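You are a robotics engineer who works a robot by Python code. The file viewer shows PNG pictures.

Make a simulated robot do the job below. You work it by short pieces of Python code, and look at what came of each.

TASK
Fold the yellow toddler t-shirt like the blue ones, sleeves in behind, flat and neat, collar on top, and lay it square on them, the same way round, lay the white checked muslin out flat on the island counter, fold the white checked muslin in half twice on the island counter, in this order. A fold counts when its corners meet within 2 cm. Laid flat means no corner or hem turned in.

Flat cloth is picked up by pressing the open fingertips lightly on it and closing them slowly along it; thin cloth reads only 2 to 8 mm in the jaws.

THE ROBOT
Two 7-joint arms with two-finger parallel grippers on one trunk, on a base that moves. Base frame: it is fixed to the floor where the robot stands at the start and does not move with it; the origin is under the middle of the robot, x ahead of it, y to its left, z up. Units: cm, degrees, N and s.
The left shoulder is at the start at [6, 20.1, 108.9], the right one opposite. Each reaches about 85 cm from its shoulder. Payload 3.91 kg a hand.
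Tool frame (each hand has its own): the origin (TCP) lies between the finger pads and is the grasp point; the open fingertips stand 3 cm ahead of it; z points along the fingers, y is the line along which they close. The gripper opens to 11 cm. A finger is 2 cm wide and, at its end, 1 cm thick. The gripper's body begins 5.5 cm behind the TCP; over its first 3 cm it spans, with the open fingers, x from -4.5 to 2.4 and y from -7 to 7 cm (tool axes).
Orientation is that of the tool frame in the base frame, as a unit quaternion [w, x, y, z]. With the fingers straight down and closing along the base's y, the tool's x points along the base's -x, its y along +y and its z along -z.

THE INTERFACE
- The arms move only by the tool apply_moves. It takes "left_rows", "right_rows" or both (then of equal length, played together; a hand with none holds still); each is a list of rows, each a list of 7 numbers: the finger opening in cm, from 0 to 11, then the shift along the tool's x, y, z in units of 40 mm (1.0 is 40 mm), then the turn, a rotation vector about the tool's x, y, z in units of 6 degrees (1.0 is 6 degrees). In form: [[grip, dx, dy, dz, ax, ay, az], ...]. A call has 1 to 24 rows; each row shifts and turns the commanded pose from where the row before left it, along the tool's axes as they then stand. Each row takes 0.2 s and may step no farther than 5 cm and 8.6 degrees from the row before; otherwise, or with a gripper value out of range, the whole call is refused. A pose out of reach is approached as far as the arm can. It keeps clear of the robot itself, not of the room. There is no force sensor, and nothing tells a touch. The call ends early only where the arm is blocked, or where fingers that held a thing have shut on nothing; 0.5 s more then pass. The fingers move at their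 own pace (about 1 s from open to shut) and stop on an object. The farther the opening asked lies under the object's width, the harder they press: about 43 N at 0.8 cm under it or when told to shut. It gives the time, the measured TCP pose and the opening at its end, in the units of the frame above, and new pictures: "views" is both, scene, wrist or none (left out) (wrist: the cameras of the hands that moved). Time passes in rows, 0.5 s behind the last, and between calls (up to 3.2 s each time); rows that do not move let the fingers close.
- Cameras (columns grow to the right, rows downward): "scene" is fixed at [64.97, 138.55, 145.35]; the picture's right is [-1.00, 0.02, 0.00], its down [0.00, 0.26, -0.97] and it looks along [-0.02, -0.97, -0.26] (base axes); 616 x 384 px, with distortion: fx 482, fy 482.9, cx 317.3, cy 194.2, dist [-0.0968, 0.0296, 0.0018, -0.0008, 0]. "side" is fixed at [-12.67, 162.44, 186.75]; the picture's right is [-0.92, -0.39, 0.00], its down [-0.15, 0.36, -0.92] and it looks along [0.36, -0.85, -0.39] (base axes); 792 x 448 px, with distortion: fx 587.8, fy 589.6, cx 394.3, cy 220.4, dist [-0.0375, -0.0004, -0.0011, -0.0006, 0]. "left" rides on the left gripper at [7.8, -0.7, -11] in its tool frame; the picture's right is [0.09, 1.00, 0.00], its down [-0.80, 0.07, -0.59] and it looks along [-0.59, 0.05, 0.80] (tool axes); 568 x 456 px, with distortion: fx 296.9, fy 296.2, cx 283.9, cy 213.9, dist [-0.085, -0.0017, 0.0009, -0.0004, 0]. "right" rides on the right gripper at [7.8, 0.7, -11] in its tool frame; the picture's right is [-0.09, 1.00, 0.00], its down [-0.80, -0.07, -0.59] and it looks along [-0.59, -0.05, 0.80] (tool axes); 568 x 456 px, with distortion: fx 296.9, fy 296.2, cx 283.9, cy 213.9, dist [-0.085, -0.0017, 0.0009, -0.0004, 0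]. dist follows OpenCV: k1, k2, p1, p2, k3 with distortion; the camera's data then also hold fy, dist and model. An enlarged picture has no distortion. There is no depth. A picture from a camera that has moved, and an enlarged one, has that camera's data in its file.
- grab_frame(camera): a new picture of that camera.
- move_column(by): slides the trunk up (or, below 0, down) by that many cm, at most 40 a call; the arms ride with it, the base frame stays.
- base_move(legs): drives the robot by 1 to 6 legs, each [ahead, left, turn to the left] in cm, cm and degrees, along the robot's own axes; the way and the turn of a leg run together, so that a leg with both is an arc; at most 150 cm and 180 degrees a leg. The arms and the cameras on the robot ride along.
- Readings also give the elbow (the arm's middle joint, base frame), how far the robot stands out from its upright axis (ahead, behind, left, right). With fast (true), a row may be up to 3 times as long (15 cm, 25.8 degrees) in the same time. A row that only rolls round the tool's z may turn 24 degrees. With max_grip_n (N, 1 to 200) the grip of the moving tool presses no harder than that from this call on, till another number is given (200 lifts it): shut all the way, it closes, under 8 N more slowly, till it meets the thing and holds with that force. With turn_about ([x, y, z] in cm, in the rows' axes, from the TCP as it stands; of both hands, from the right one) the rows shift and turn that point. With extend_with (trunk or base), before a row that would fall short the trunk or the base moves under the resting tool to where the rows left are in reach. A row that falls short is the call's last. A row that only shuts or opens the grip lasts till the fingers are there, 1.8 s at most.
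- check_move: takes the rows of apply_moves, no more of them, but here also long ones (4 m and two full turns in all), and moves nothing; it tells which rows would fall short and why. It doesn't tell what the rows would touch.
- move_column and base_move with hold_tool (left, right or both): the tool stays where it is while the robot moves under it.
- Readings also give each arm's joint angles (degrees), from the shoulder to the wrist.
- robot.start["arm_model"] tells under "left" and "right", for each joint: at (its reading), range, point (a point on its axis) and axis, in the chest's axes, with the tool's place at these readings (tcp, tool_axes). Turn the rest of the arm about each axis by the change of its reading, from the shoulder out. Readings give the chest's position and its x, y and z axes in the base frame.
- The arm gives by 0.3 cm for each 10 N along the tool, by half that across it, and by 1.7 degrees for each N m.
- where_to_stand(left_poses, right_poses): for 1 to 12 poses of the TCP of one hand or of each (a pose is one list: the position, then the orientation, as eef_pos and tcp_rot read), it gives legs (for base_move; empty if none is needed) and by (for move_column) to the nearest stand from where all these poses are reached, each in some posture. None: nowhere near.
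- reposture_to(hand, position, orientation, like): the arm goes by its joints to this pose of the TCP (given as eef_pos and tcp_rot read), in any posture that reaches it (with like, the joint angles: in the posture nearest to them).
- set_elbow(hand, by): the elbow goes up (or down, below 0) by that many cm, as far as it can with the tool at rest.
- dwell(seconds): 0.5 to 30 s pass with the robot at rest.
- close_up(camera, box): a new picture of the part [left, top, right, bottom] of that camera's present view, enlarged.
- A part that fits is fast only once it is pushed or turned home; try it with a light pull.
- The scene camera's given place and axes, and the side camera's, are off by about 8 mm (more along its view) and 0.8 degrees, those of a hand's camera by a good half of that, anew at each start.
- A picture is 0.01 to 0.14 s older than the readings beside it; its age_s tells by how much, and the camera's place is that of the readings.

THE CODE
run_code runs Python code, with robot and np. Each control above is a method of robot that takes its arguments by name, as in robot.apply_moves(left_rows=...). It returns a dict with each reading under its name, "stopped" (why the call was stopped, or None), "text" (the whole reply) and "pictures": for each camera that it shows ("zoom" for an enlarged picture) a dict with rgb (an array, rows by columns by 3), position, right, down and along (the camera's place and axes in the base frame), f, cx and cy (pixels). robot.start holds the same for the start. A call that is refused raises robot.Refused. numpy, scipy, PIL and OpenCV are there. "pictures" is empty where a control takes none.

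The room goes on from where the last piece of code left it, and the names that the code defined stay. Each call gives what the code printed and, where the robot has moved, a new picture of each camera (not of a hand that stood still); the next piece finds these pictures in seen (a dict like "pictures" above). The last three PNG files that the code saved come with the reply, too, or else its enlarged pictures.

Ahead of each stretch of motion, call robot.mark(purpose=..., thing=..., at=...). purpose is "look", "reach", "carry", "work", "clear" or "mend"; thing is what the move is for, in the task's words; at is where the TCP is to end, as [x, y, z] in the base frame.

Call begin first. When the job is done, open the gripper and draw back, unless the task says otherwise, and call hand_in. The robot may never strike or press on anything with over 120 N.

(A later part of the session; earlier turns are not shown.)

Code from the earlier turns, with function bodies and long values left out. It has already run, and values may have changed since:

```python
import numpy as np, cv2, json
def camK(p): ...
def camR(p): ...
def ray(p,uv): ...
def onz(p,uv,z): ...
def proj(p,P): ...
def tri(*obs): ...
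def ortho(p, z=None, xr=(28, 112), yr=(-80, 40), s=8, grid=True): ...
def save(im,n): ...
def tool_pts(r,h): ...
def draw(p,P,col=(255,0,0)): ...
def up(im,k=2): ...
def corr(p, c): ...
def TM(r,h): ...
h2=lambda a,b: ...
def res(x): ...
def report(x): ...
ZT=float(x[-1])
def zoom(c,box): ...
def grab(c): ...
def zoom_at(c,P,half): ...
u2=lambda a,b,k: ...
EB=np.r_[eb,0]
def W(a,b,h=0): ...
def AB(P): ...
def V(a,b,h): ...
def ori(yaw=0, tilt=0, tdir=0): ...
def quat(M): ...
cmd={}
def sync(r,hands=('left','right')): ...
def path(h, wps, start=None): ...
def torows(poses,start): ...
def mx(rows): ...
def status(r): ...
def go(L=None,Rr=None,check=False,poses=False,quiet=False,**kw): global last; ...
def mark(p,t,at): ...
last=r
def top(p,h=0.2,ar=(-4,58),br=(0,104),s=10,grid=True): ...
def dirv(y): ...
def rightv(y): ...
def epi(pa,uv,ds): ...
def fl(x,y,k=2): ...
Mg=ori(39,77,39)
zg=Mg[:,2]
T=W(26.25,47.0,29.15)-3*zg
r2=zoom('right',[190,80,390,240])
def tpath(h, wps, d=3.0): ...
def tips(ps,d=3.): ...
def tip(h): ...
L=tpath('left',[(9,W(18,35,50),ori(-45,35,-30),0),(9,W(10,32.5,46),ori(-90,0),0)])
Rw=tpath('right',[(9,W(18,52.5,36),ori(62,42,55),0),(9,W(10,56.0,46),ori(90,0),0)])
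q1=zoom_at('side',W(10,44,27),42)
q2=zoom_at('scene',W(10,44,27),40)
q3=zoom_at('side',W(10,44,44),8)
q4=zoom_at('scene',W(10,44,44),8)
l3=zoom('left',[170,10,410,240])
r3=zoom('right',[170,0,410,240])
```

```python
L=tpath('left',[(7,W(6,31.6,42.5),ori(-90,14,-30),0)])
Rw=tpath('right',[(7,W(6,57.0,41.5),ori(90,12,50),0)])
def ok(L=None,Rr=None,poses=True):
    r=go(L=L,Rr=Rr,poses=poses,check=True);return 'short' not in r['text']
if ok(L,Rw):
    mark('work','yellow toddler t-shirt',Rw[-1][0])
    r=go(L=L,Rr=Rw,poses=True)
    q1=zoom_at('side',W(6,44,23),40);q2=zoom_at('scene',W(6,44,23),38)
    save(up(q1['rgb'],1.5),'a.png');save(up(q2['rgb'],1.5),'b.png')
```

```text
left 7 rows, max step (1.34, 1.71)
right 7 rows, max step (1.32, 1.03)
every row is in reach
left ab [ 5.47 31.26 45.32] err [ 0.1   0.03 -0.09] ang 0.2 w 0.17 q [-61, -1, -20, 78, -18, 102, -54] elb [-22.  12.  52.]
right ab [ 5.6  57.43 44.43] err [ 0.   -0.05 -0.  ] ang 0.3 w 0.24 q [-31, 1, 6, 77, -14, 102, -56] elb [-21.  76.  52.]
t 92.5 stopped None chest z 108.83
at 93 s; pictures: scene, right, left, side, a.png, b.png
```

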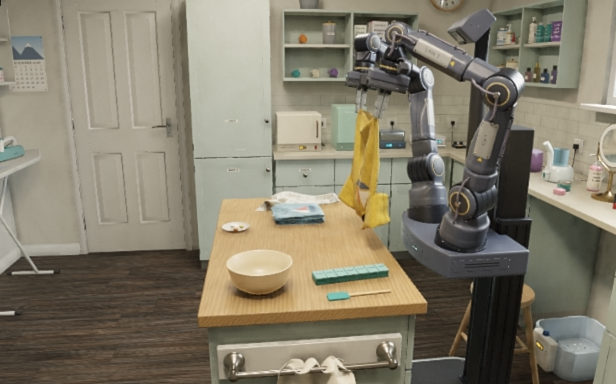

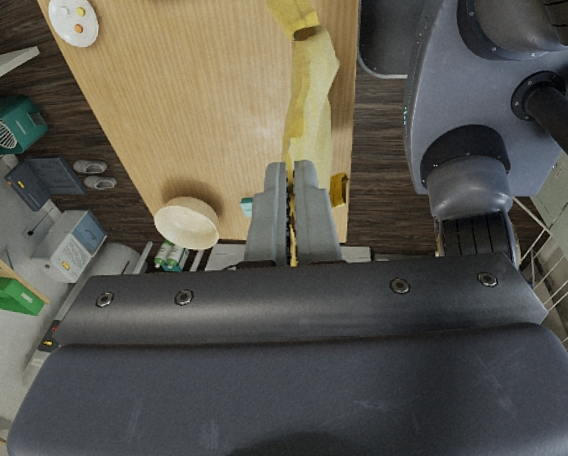

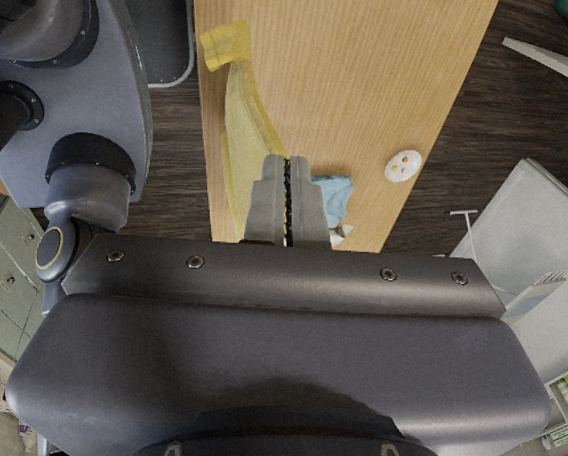

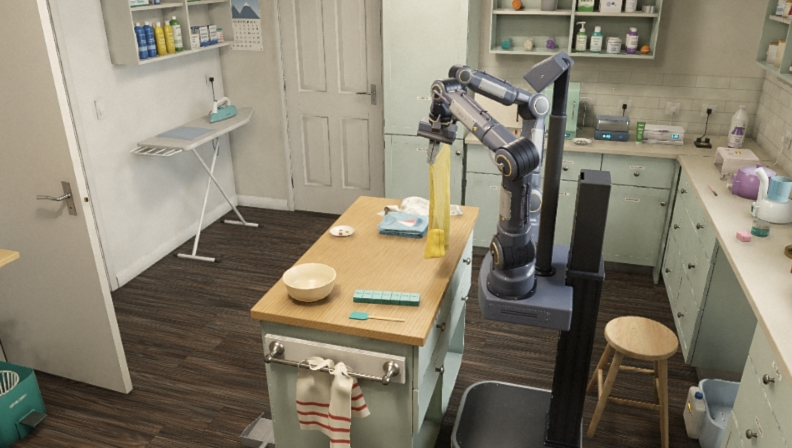

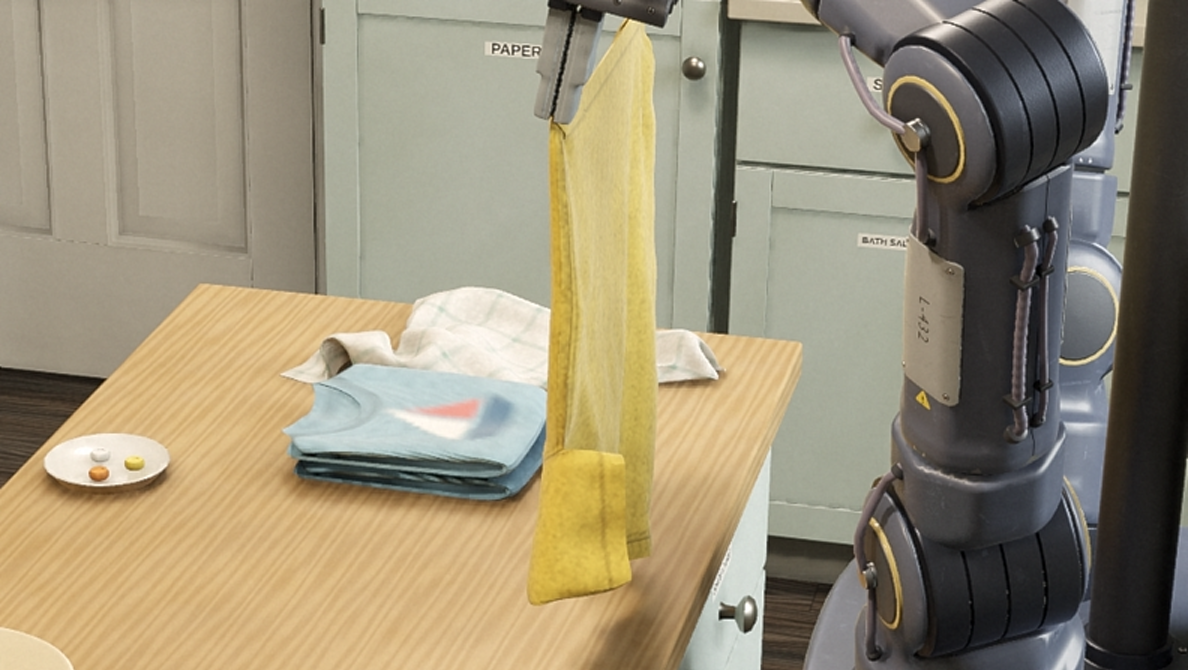

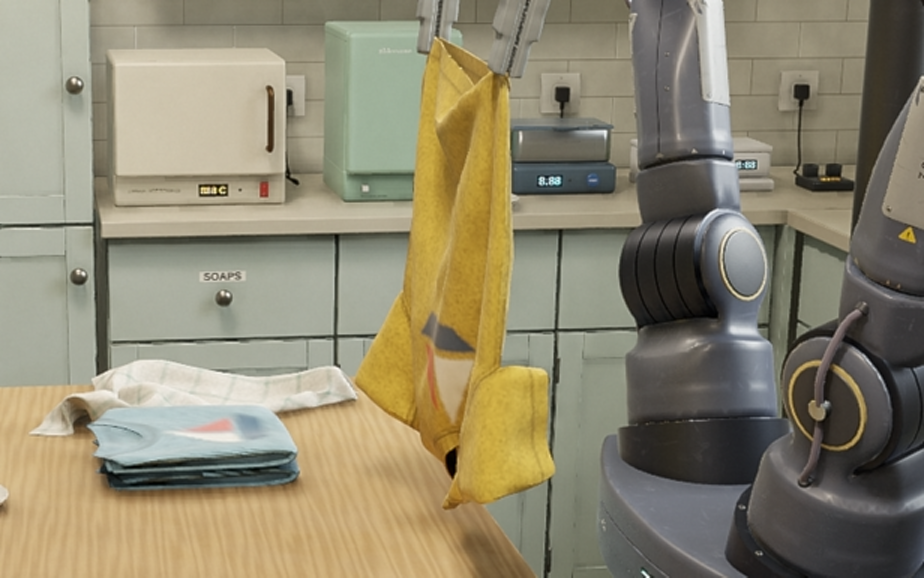

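```python
for b in (39,44): 
    o,v=ray(q2,u2(447,507,1.5));t=(b-AB(o)[1])/(v@EB);print('neck',AB(o+t*v))
bl,br=31.9,57.4
def both(seq,bl,br,dl=0):
    L=tpath('left',[(n,W(a+da,bl,h+dh),ori(-90,t,0),0) for n,a,h,t,da,dh in seq])
    Rw=tpath('right',[(n,W(a,br,h),ori(90,t,0),0) for n,a,h,t,da,dh in seq]);return L,Rw
L,Rw=both([(6,-2.5,39,4,0,1.4),(5,-3,29,0,0,1.6),(4,5,27.5,0,.5,1.5),(4,13,23,0,.9,1.2)],bl,br)
if ok(L,Rw):
    mark('work','yellow toddler t-shirt',W(31,br,4.3))
    r=go(L=L,Rr=Rw,poses=True)
    q1=zoom_at('side',W(6,44,10),30);q2=zoom_at('scene',W(6,44,10),28)
    save(up(q1['rgb'],1.3),'a.png');save(up(q2['rgb'],1.5),'b.png')
```

```text
neck [ 7.67 39.    6.2 ]
neck [ 6.49 44.    4.44]
left 19 rows, max step (3.19, 1.79)
right 19 rows, max step (3.03, 1.65)
every row is in reach
left ab [14.03 31.97 27.11] err [ 0.13  0.07 -0.09] ang 0.3 w 0.17 q [-48, 18, -30, 91, -10, 80, -68] elb [-15.  20.  53.]
right ab [13.03 57.46 25.95] err [ 0.03  0.06 -0.05] ang 0.4 w 0.24 q [-24, 14, 1, 95, -19, 80, -60] elb [-14.  73.  52.]
t 99.2 stopped None chest z 108.84
at 100 s; pictures: scene, right, left, side, a.png, b.png
```

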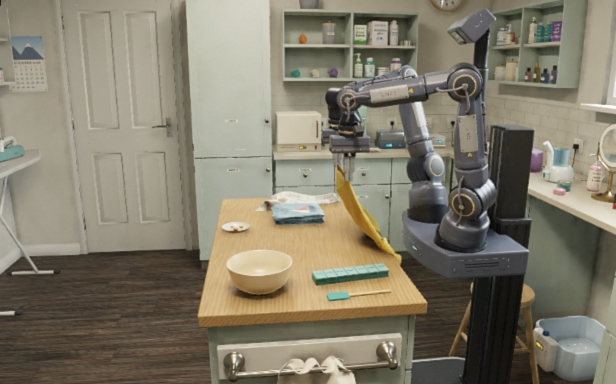

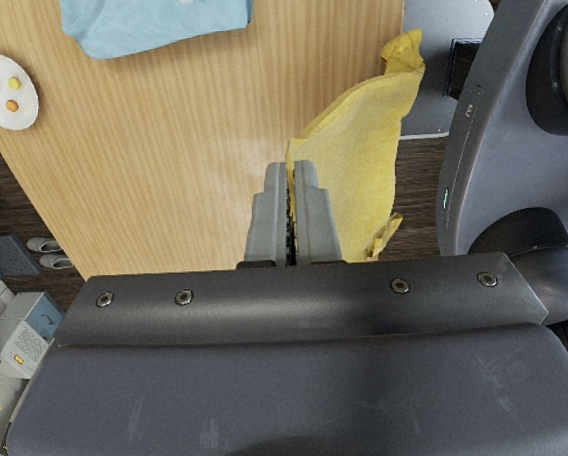

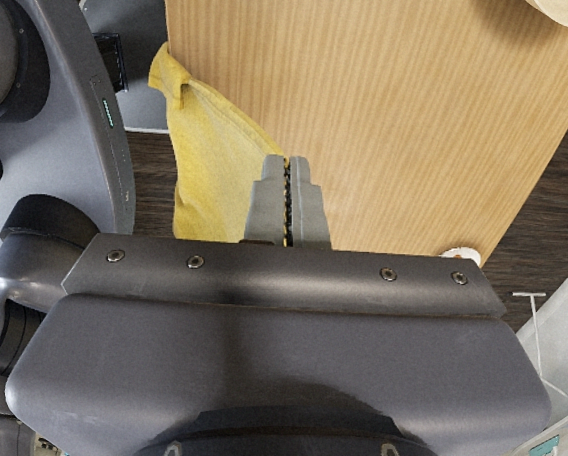

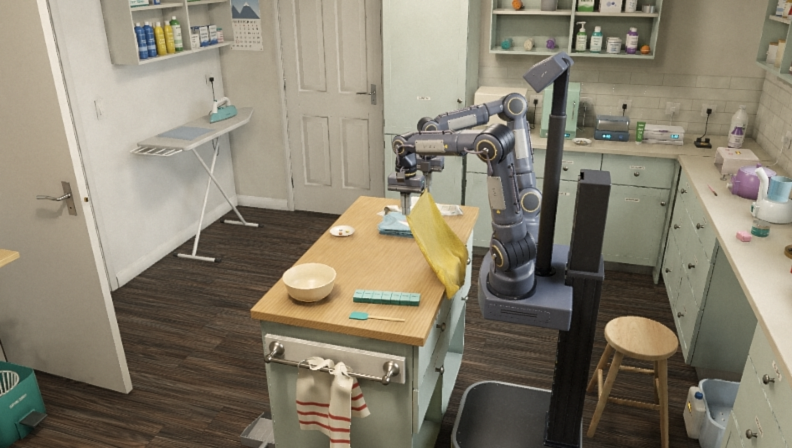

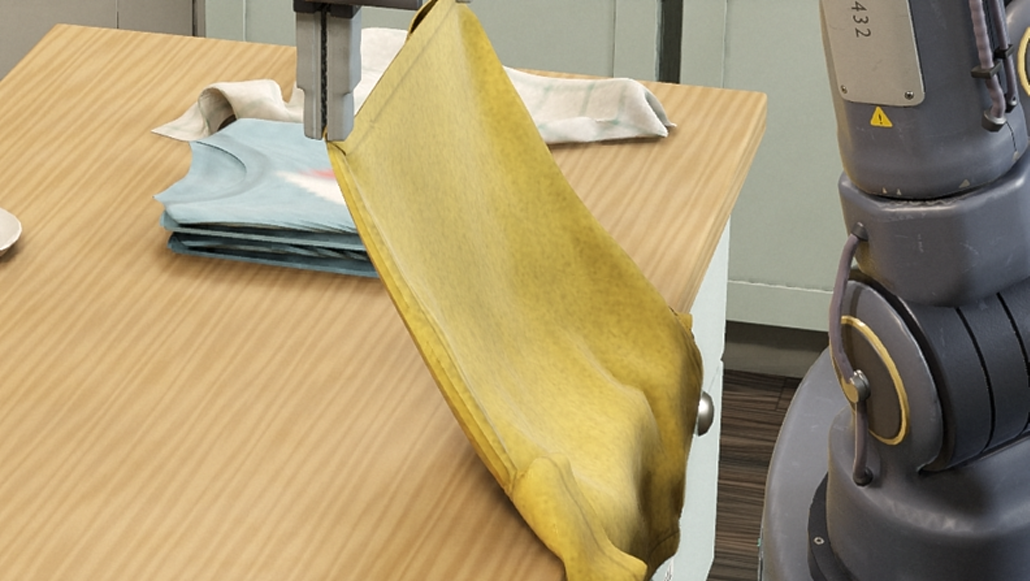

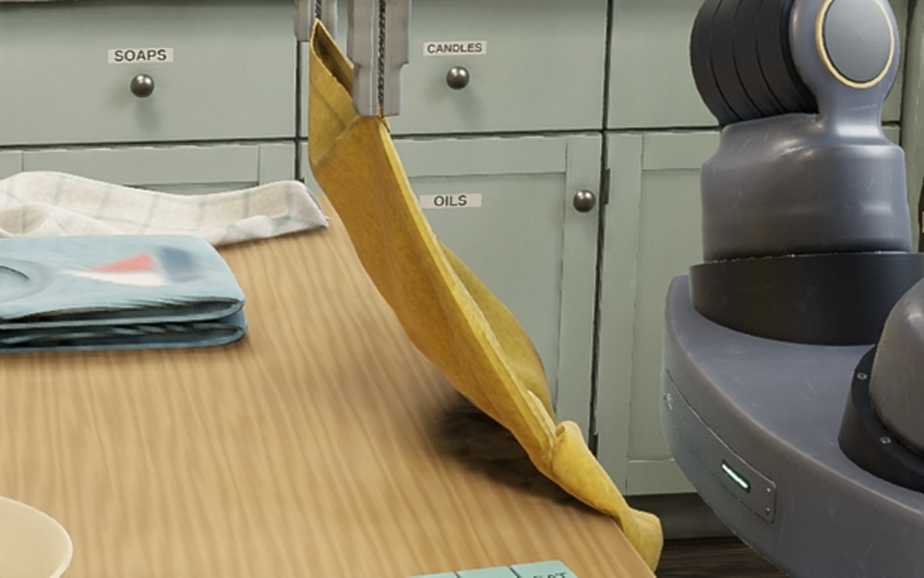

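```python
L,Rw=both([(5,21,15.5,0,1.3,.8),(5,28,7,0,1.6,.3),(5,31.3,2.0,0,1.8,0)],bl,br)
if ok(L,Rw):
    r=go(L=L,Rr=Rw,poses=True)
    q1=zoom_at('side',W(15,44,1),30);q2=zoom_at('scene',W(15,44,1),28)
    save(up(q1['rgb'],1.4),'a.png');save(up(q2['rgb'],1.6),'b.png');save(top(q1,.8,(-8,42),(15,75),17),'c.png')
```

```text
left 15 rows, max step (3.04, 0.0)
right 15 rows, max step (2.89, 0.0)
every row is in reach
left ab [33.28 32.03  4.95] err [ 0.18  0.13 -0.05] ang 0.3 w 0.17 q [-21, 59, -24, 63, 1, 62, -82] elb [ 6. 28. 40.]
right ab [31.31 57.47  4.97] err [ 0.01  0.07 -0.03] ang 0.4 w 0.24 q [-11, 54, -4, 70, -19, 61, -71] elb [ 5. 66. 41.]
t 103.0 stopped None chest z 108.86
at 103 s; pictures: scene, right, left, side, a.png, b.png, c.png
```

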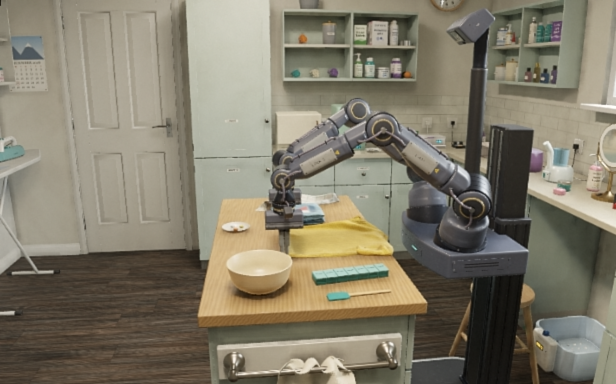

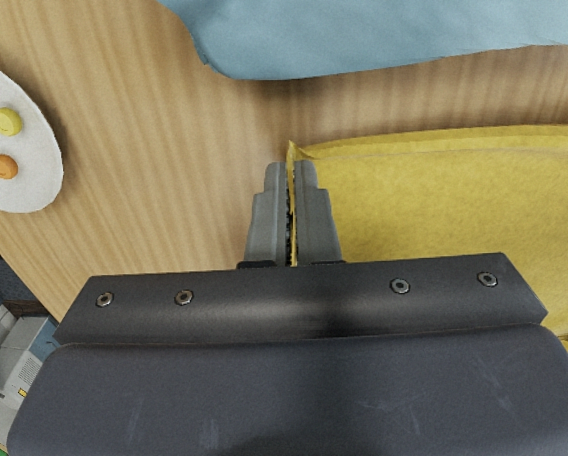

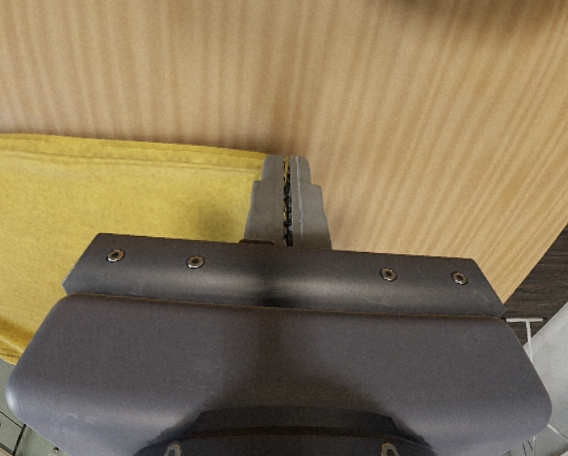

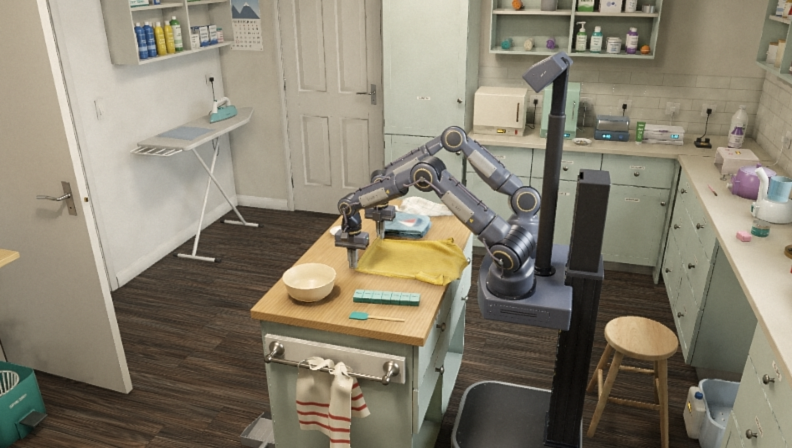

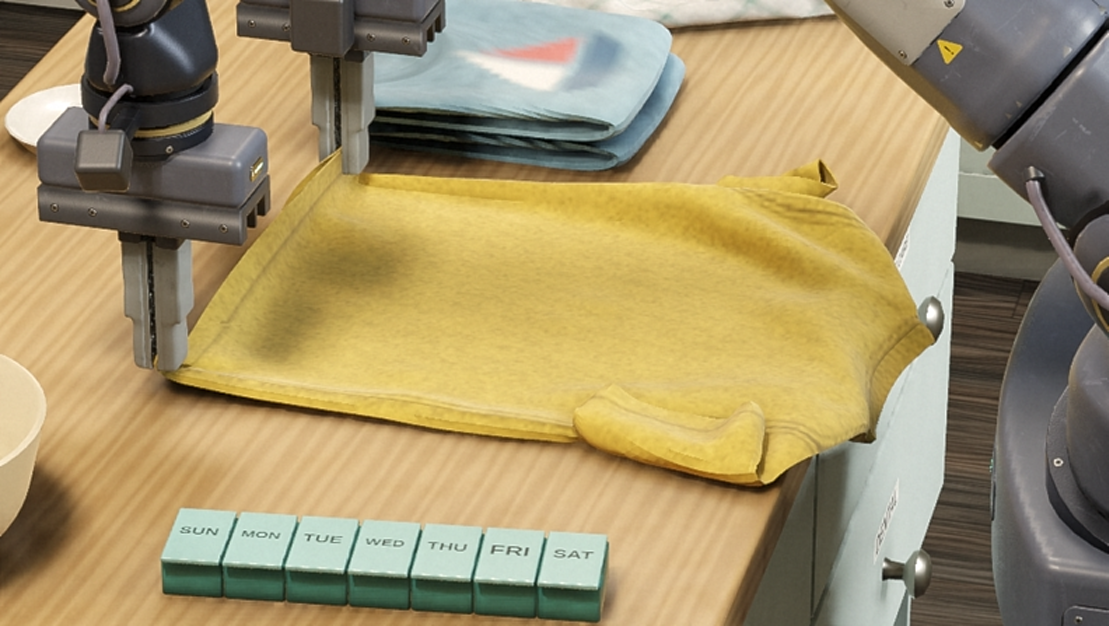

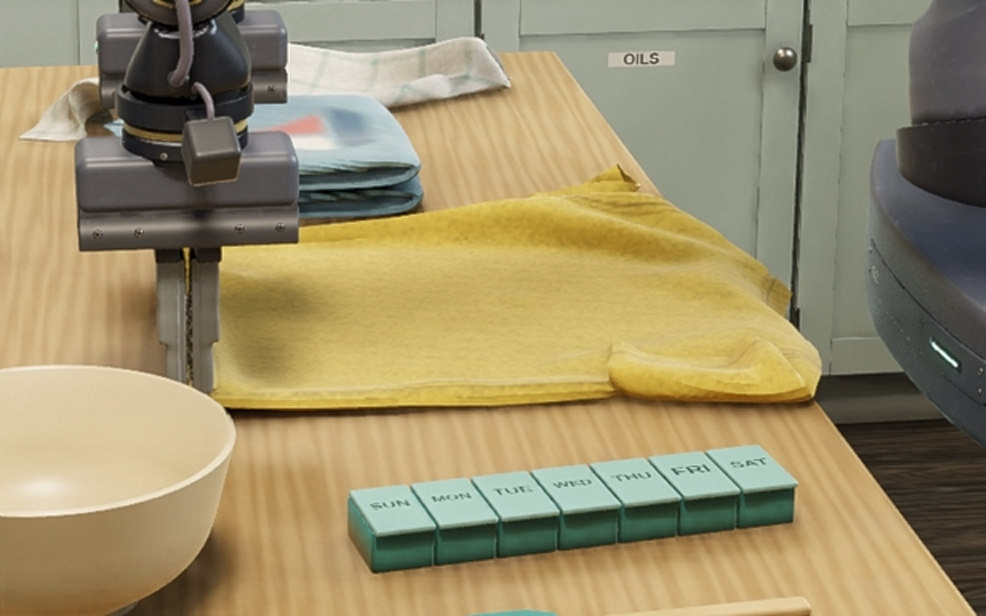

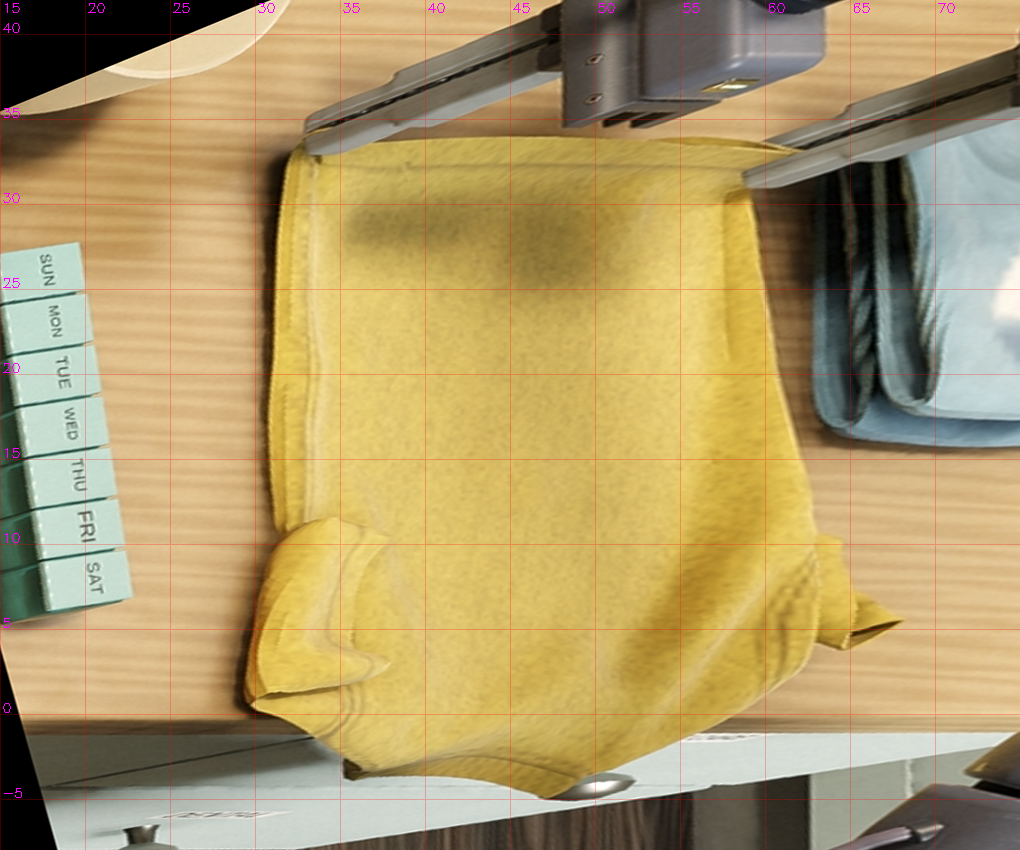

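```python
mark('clear','yellow toddler t-shirt',W(33,57.4,12))
L=[(2,W(33.6,bl,4.4),None,0),(3,W(35.0,bl,4.4),None,3.2),(2,W(35.8,bl,6),None,3.6),(4,W(33,bl+1,13),None,4)]
Rw=[(2,W(31.9,br,4.4),None,0),(3,W(33.8,br,4.4),None,3.8),(2,W(35.2,br,6),None,4),(4,W(33,br,13),None,4)]
r=go(L=L,Rr=Rw)
mark('reach','yellow toddler t-shirt',W(30,58,18))
L=[(14,W(4,52,20),ori(0,0,0),4)];Rw=[(14,W(29,59,16),ori(0,0,0),4)]
if ok(L,Rw,poses=False): pass
q1=zoom_at('side',W(15,44,1),30);q2=zoom_at('scene',W(15,44,1),28)
save(up(q1['rgb'],1.4),'a.png');save(up(q2['rgb'],1.6),'b.png');save(top(q1,.8,(-8,42),(15,75),17),'c.png')
```

```text
left ab [33.16 32.99 12.98] err [ 0.16  0.09 -0.02] ang 0.3 w 3.98 q [-25, 54, -25, 58, 1, 73, -81] elb [ 3. 28. 43.]
right ab [33.   57.44 13.03] err [-0.    0.04  0.03] ang 0.2 w 3.88 q [-13, 51, -2, 60, -19, 74, -73] elb [ 4. 66. 42.]
t 105.9 stopped None chest z 108.9
left 14 rows, max step (3.77, 6.43)
right 14 rows, max step (0.56, 6.43)
every row is in reach
at 106 s; pictures: scene, right, left, side, a.png, b.png, c.png
```

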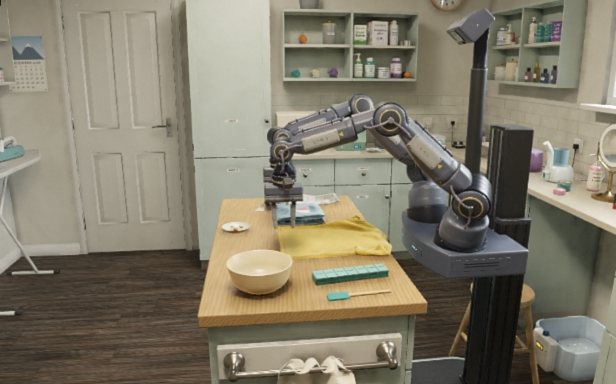

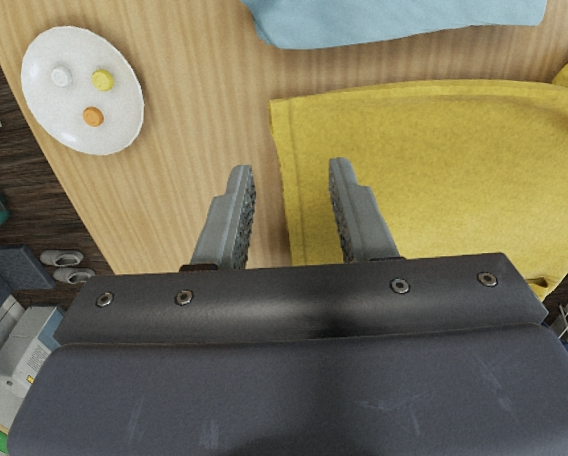

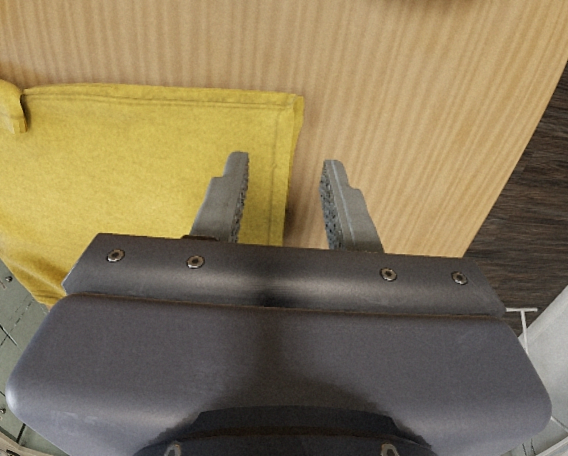

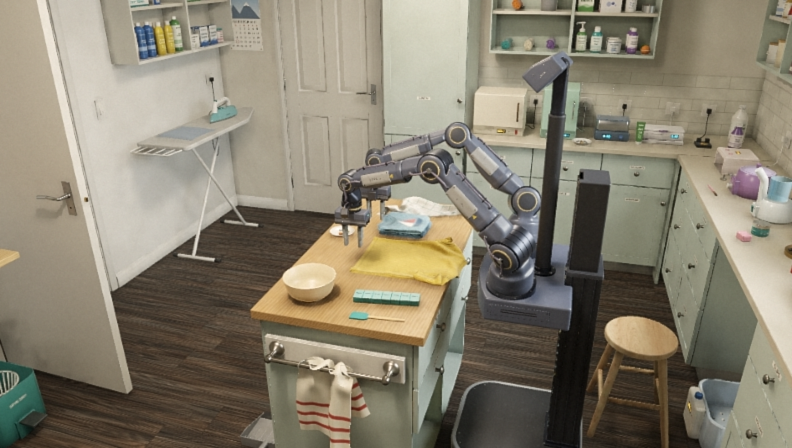

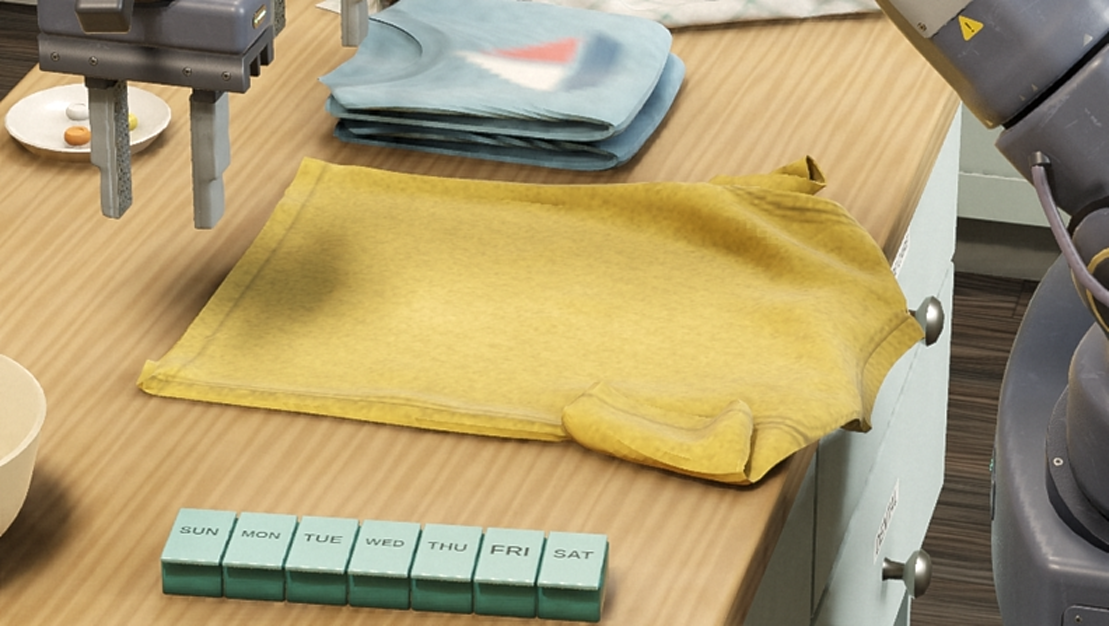

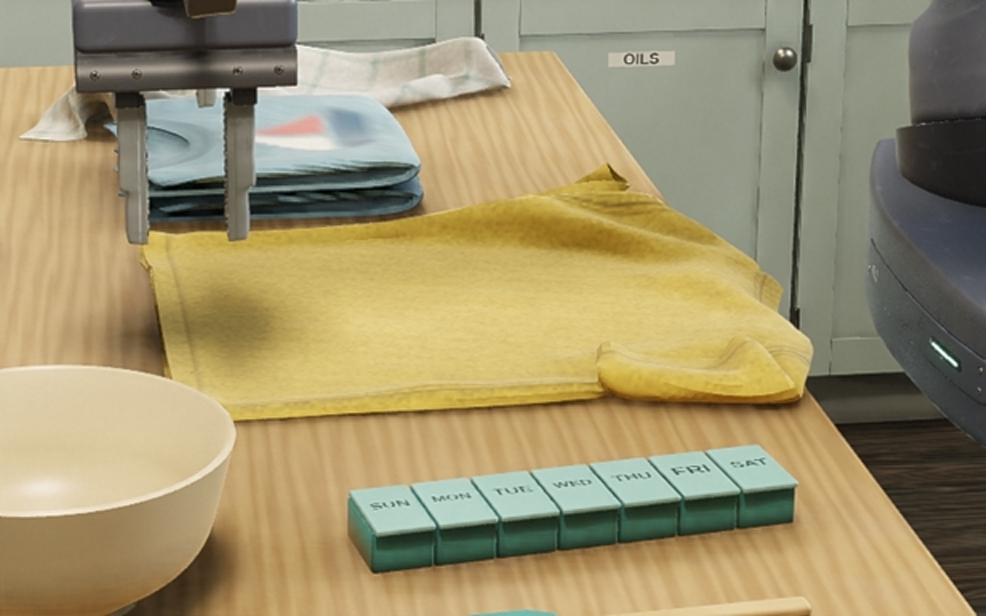

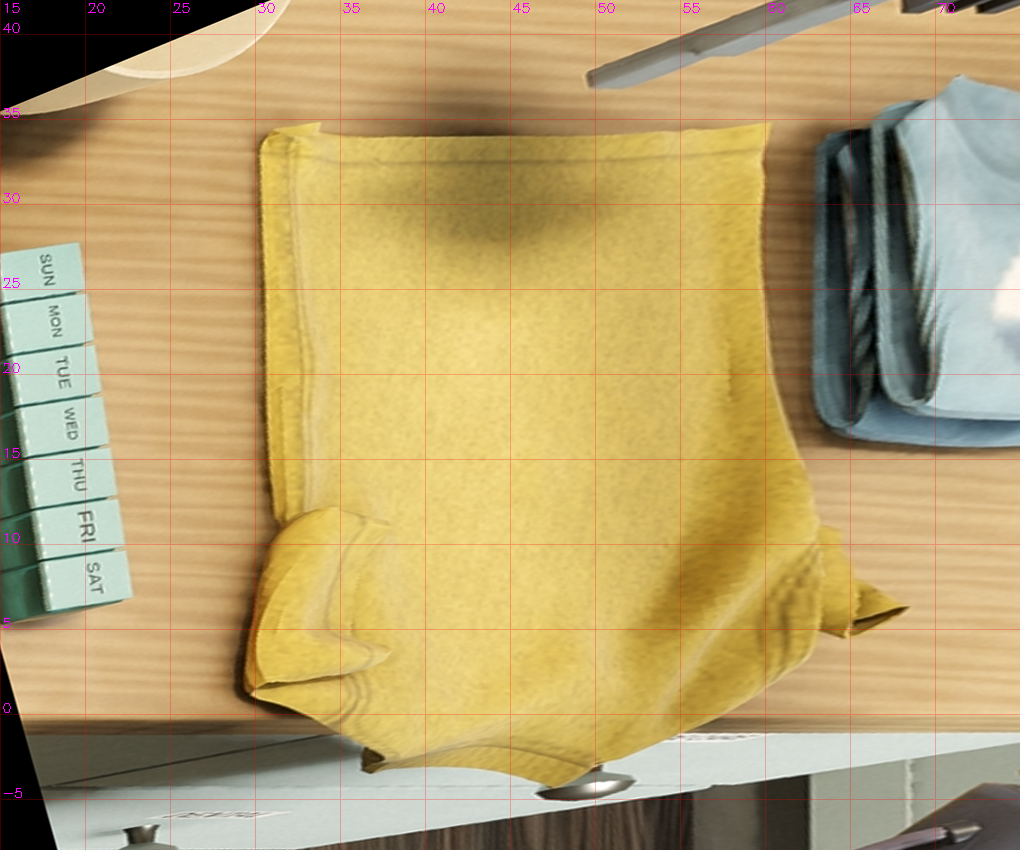

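```python
L=[(14,W(3,53,15),ori(0,12,-90),4)];Rw=[(14,W(31,58.5,11),ori(0,0,0),4.5)]
if ok(L,Rw,poses=False):
    mark('reach','yellow toddler t-shirt',W(3,53,15))
    r=go(L=L,Rr=Rw)
    lc=grab('left');save(up(lc['rgb'][:260][::-1,::-1].copy(),2),'a.png')
    l3=zoom_at('left',W(6,60,1),9);save(up(l3['rgb'][::-1,::-1].copy(),2),'b.png')
```

```text
left 14 rows, max step (3.85, 6.47)
right 14 rows, max step (0.32, 6.43)
every row is in reach
left ab [ 3.09 53.05 14.97] err [ 0.09  0.05 -0.03] ang 0.1 w 3.98 q [-81, 37, -42, 109, 24, 50, 28] elb [-18.  34.  52.]
right ab [31.03 58.65 11.03] err [0.03 0.15 0.03] ang 0.4 w 4.45 q [-22, 50, -21, 67, -4, 67, 9] elb [ 2. 63. 44.]
t 109.2 stopped None chest z 108.81
at 109 s; pictures: scene, right, left, side, a.png, b.png
```

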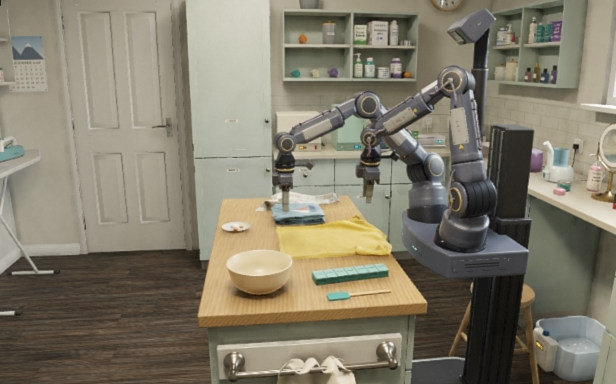

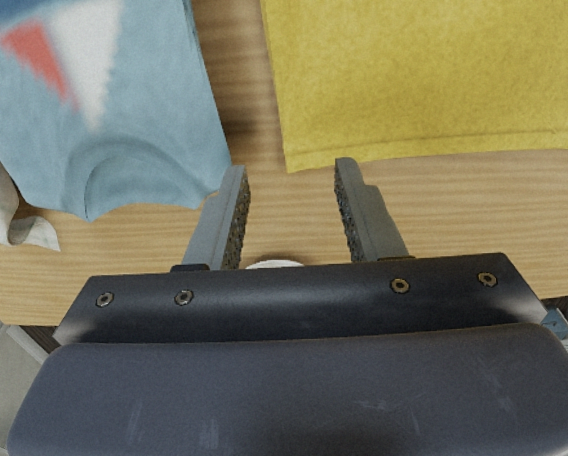

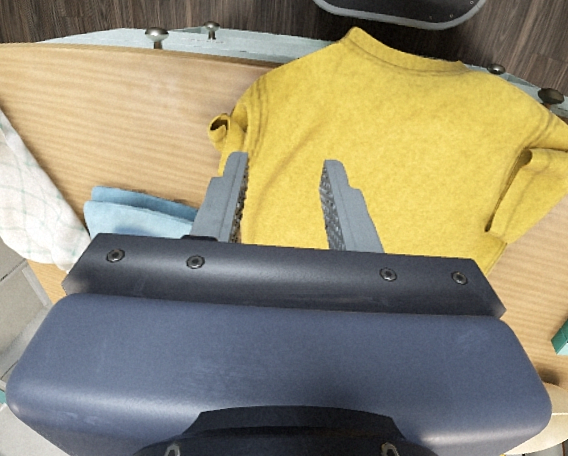

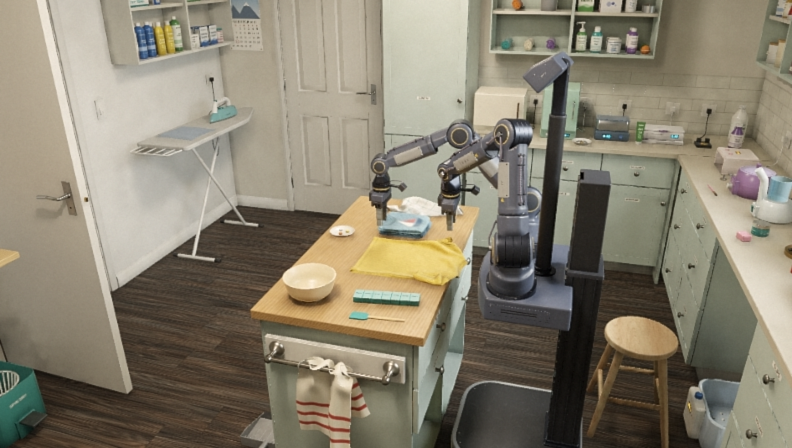

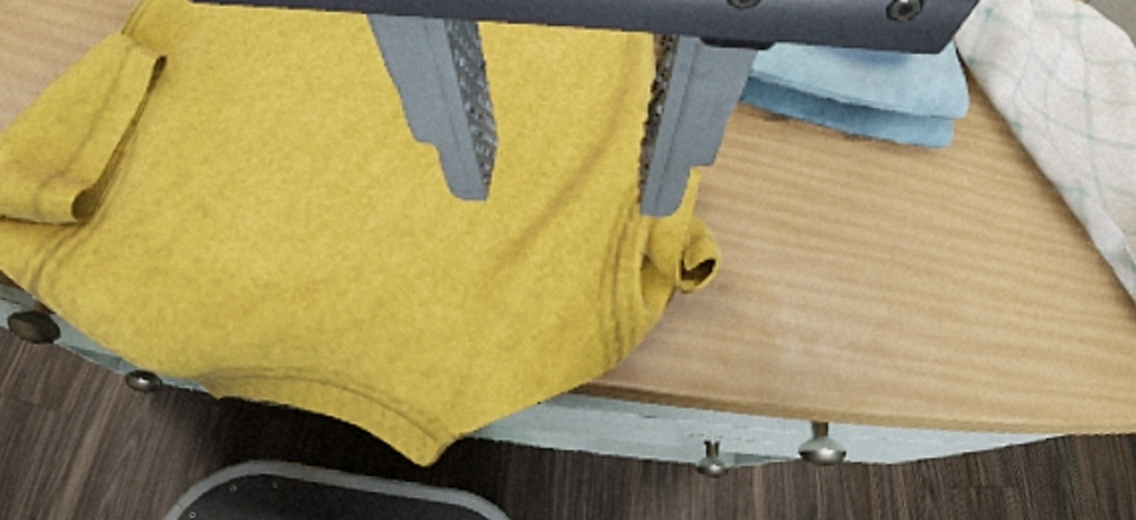

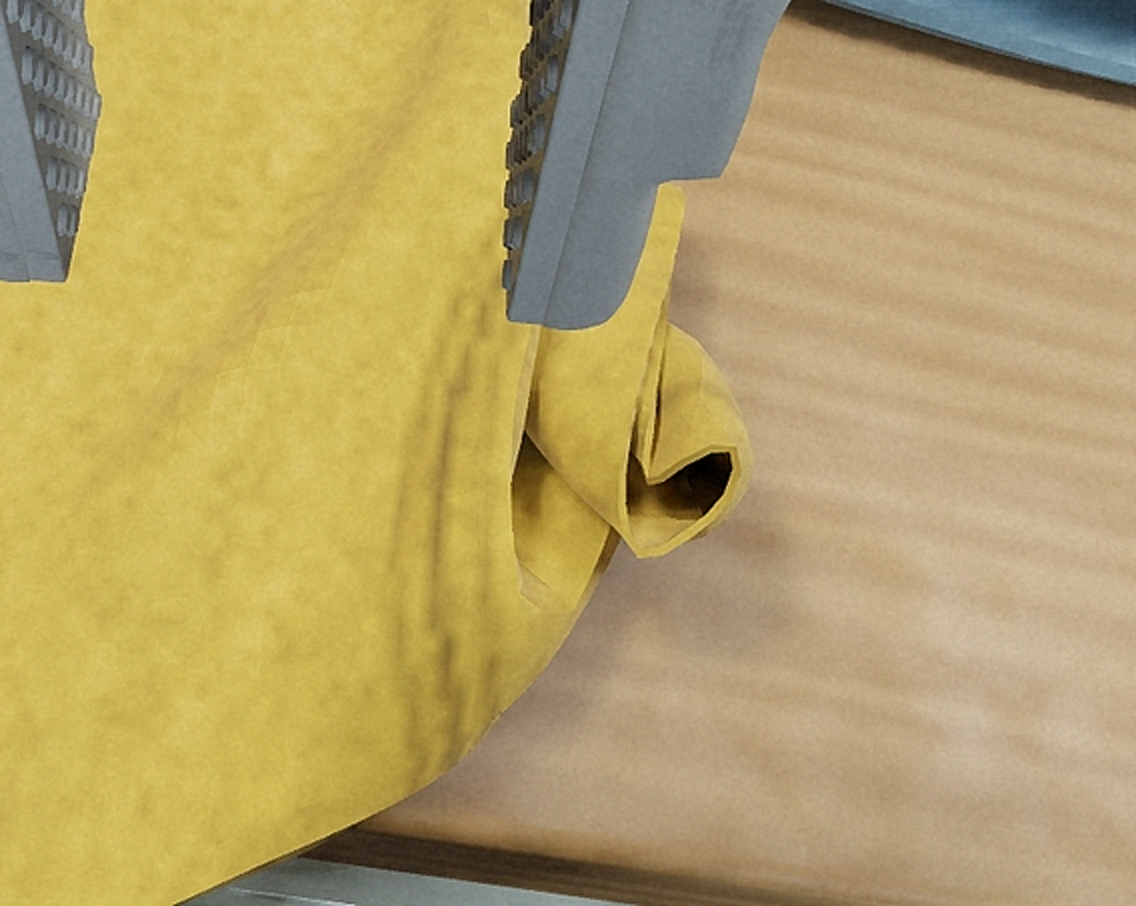

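```python
q3=zoom_at('side',W(6,60,1),8);q4=zoom_at('scene',W(6,60,1),8)
save(up(q3['rgb'],1.4),'a.png');save(up(q4['rgb'],1.8),'b.png')
save(top(lc,1.2,(-8,20),(26,70),24),'c.png')
for uv in [(645,555),(732,452),(682,192),(650,480),(610,570),(520,500)]:
    o,v=ray(l3,fl(*uv));Pp=np.array([o+v*(ZT+h-o[2])/v[2] for h in (0.5,1.5,2.5,3.5,4.5)])
    print(uv);print(np.c_[np.array([AB(q) for q in Pp]),(proj(q3,Pp)*1.4).round(),(proj(q4,Pp)*1.8).round()])
```

```text
(645, 555)
[[4.420e+00 6.173e+01 5.000e-01 5.970e+02 3.140e+02 5.940e+02 3.520e+02]
 [4.070e+00 6.133e+01 1.500e+00 6.030e+02 2.990e+02 6.080e+02 3.270e+02]
 [3.710e+00 6.093e+01 2.500e+00 6.100e+02 2.840e+02 6.210e+02 3.030e+02]
 [3.360e+00 6.054e+01 3.500e+00 6.160e+02 2.680e+02 6.350e+02 2.780e+02]
 [3.000e+00 6.014e+01 4.500e+00 6.230e+02 2.530e+02 6.480e+02 2.530e+02]]
(732, 452)
[[6.390e+00 6.332e+01 5.000e-01 5.610e+02 2.950e+02 5.290e+02 3.400e+02]
 [5.960e+00 6.286e+01 1.500e+00 5.690e+02 2.800e+02 5.450e+02 3.160e+02]
 [5.520e+00 6.240e+01 2.500e+00 5.770e+02 2.660e+02 5.600e+02 2.920e+02]
 [5.090e+00 6.194e+01 3.500e+00 5.850e+02 2.510e+02 5.760e+02 2.670e+02]
 [4.660e+00 6.147e+01 4.500e+00 5.930e+02 2.360e+02 5.920e+02 2.430e+02]]
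(682, 192)
[[1.119e+01 6.264e+01 5.000e-01 4.560e+02 2.890e+02 3.960e+02 3.510e+02]
 [1.057e+01 6.220e+01 1.500e+00 4.680e+02 2.750e+02 4.160e+02 3.260e+02]
 [9.950e+00 6.177e+01 2.500e+00 4.790e+02 2.600e+02 4.370e+02 3.020e+02]
 [9.340e+00 6.133e+01 3.500e+00 4.910e+02 2.460e+02 4.570e+02 2.770e+02]
 [8.720e+00 6.090e+01 4.500e+00 5.030e+02 2.310e+02 4.780e+02 2.520e+02]]
(650, 480)
[[5.660e+00 6.185e+01 5.000e-01 5.700e+02 3.100e+02 5.580e+02 3.520e+02]
 [5.260e+00 6.145e+01 1.500e+00 5.780e+02 2.950e+02 5.730e+02 3.270e+02]
 [4.860e+00 6.105e+01 2.500e+00 5.850e+02 2.800e+02 5.880e+02 3.030e+02]
 [4.450e+00 6.064e+01 3.500e+00 5.930e+02 2.640e+02 6.020e+02 2.780e+02]
 [4.050e+00 6.024e+01 4.500e+00 6.010e+02 2.490e+02 6.170e+02 2.530e+02]]
(610, 570)
[[4.100e+00 6.114e+01 5.000e-01 6.010e+02 3.200e+02 6.070e+02 3.570e+02]
 [3.750e+00 6.077e+01 1.500e+00 6.080e+02 3.050e+02 6.200e+02 3.320e+02]
 [3.410e+00 6.039e+01 2.500e+00 6.140e+02 2.890e+02 6.330e+02 3.070e+02]
 [3.070e+00 6.001e+01 3.500e+00 6.210e+02 2.740e+02 6.460e+02 2.820e+02]
 [2.720e+00 5.964e+01 4.500e+00 6.270e+02 2.580e+02 6.600e+02 2.570e+02]]
(520, 500)
[[4.970e+00 5.965e+01 5.000e-01 5.760e+02 3.320e+02 5.920e+02 3.720e+02]
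 [4.590e+00 5.933e+01 1.500e+00 5.830e+02 3.160e+02 6.050e+02 3.460e+02]
 [4.220e+00 5.901e+01 2.500e+00 5.900e+02 3.000e+02 6.190e+02 3.200e+02]
 [3.840e+00 5.869e+01 3.500e+00 5.980e+02 2.840e+02 6.330e+02 2.950e+02]
 [3.460e+00 5.837e+01 4.500e+00 6.050e+02 2.670e+02 6.460e+02 2.690e+02]]
at 109 s; pictures: a.png, b.png, c.png
```

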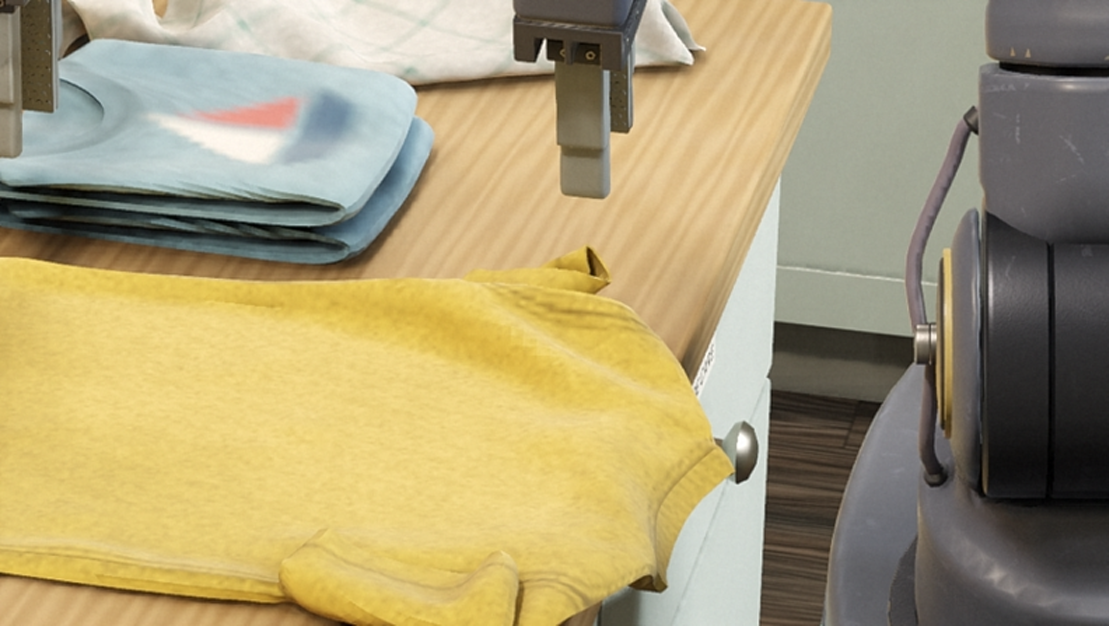

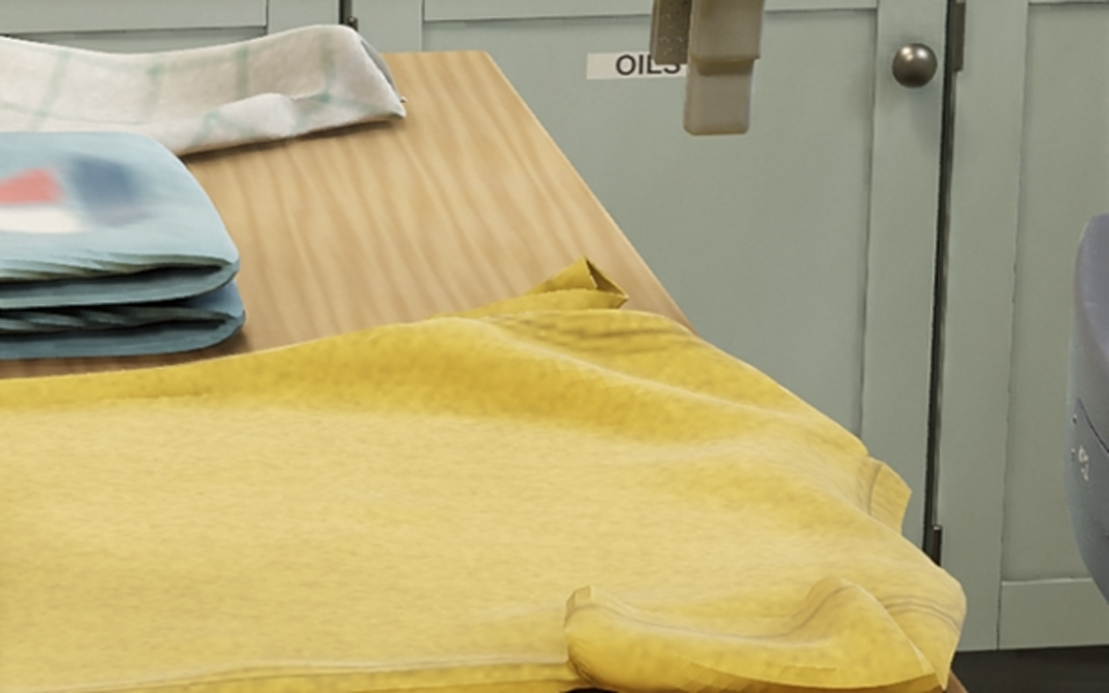

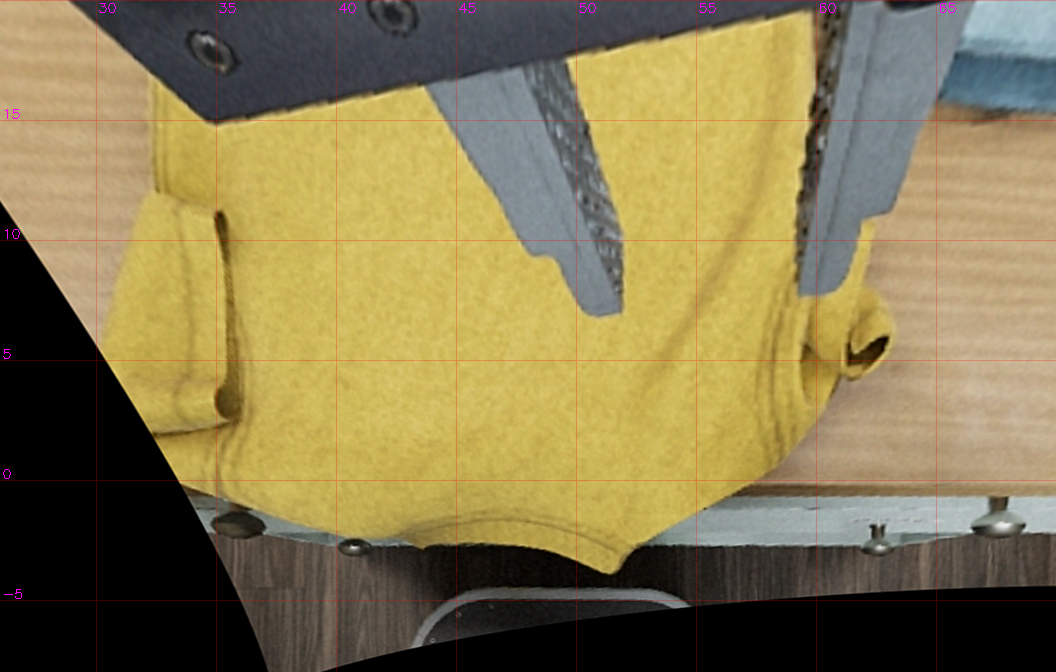

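```python
rc=grab('right');save(top(rc,.8,(20,42),(46,70),36),'a.png')
L=tpath('left',[(5,W(5,61.2,6),ori(0,8,-90),3),(3,W(5,61.4,1.8),None,3),(4,W(6,65,8),ori(5,20,-90),0),(4,W(6,58,13),ori(0,30,-90),0),(6,W(5,43,2),ori(-25,45,-100),0)])
Rw=tpath('right',[(5,W(31.5,58.6,3),ori(0,0),4),(3,W(31.5,58.6,.3),None,4),(4,W(31.5,56,2),ori(0,5,-90),0),(4,W(31.5,54,3.5),ori(0,15,-90),0),(6,W(31.3,50,1.5),ori(0,35,-90),0)])
ok(L,Rw)
```

```text
left 22 rows, max step (4.39, 4.67)
right 22 rows, max step (1.32, 3.33)
every row is in reach
at 109 s; pictures: scene, side, a.png
```

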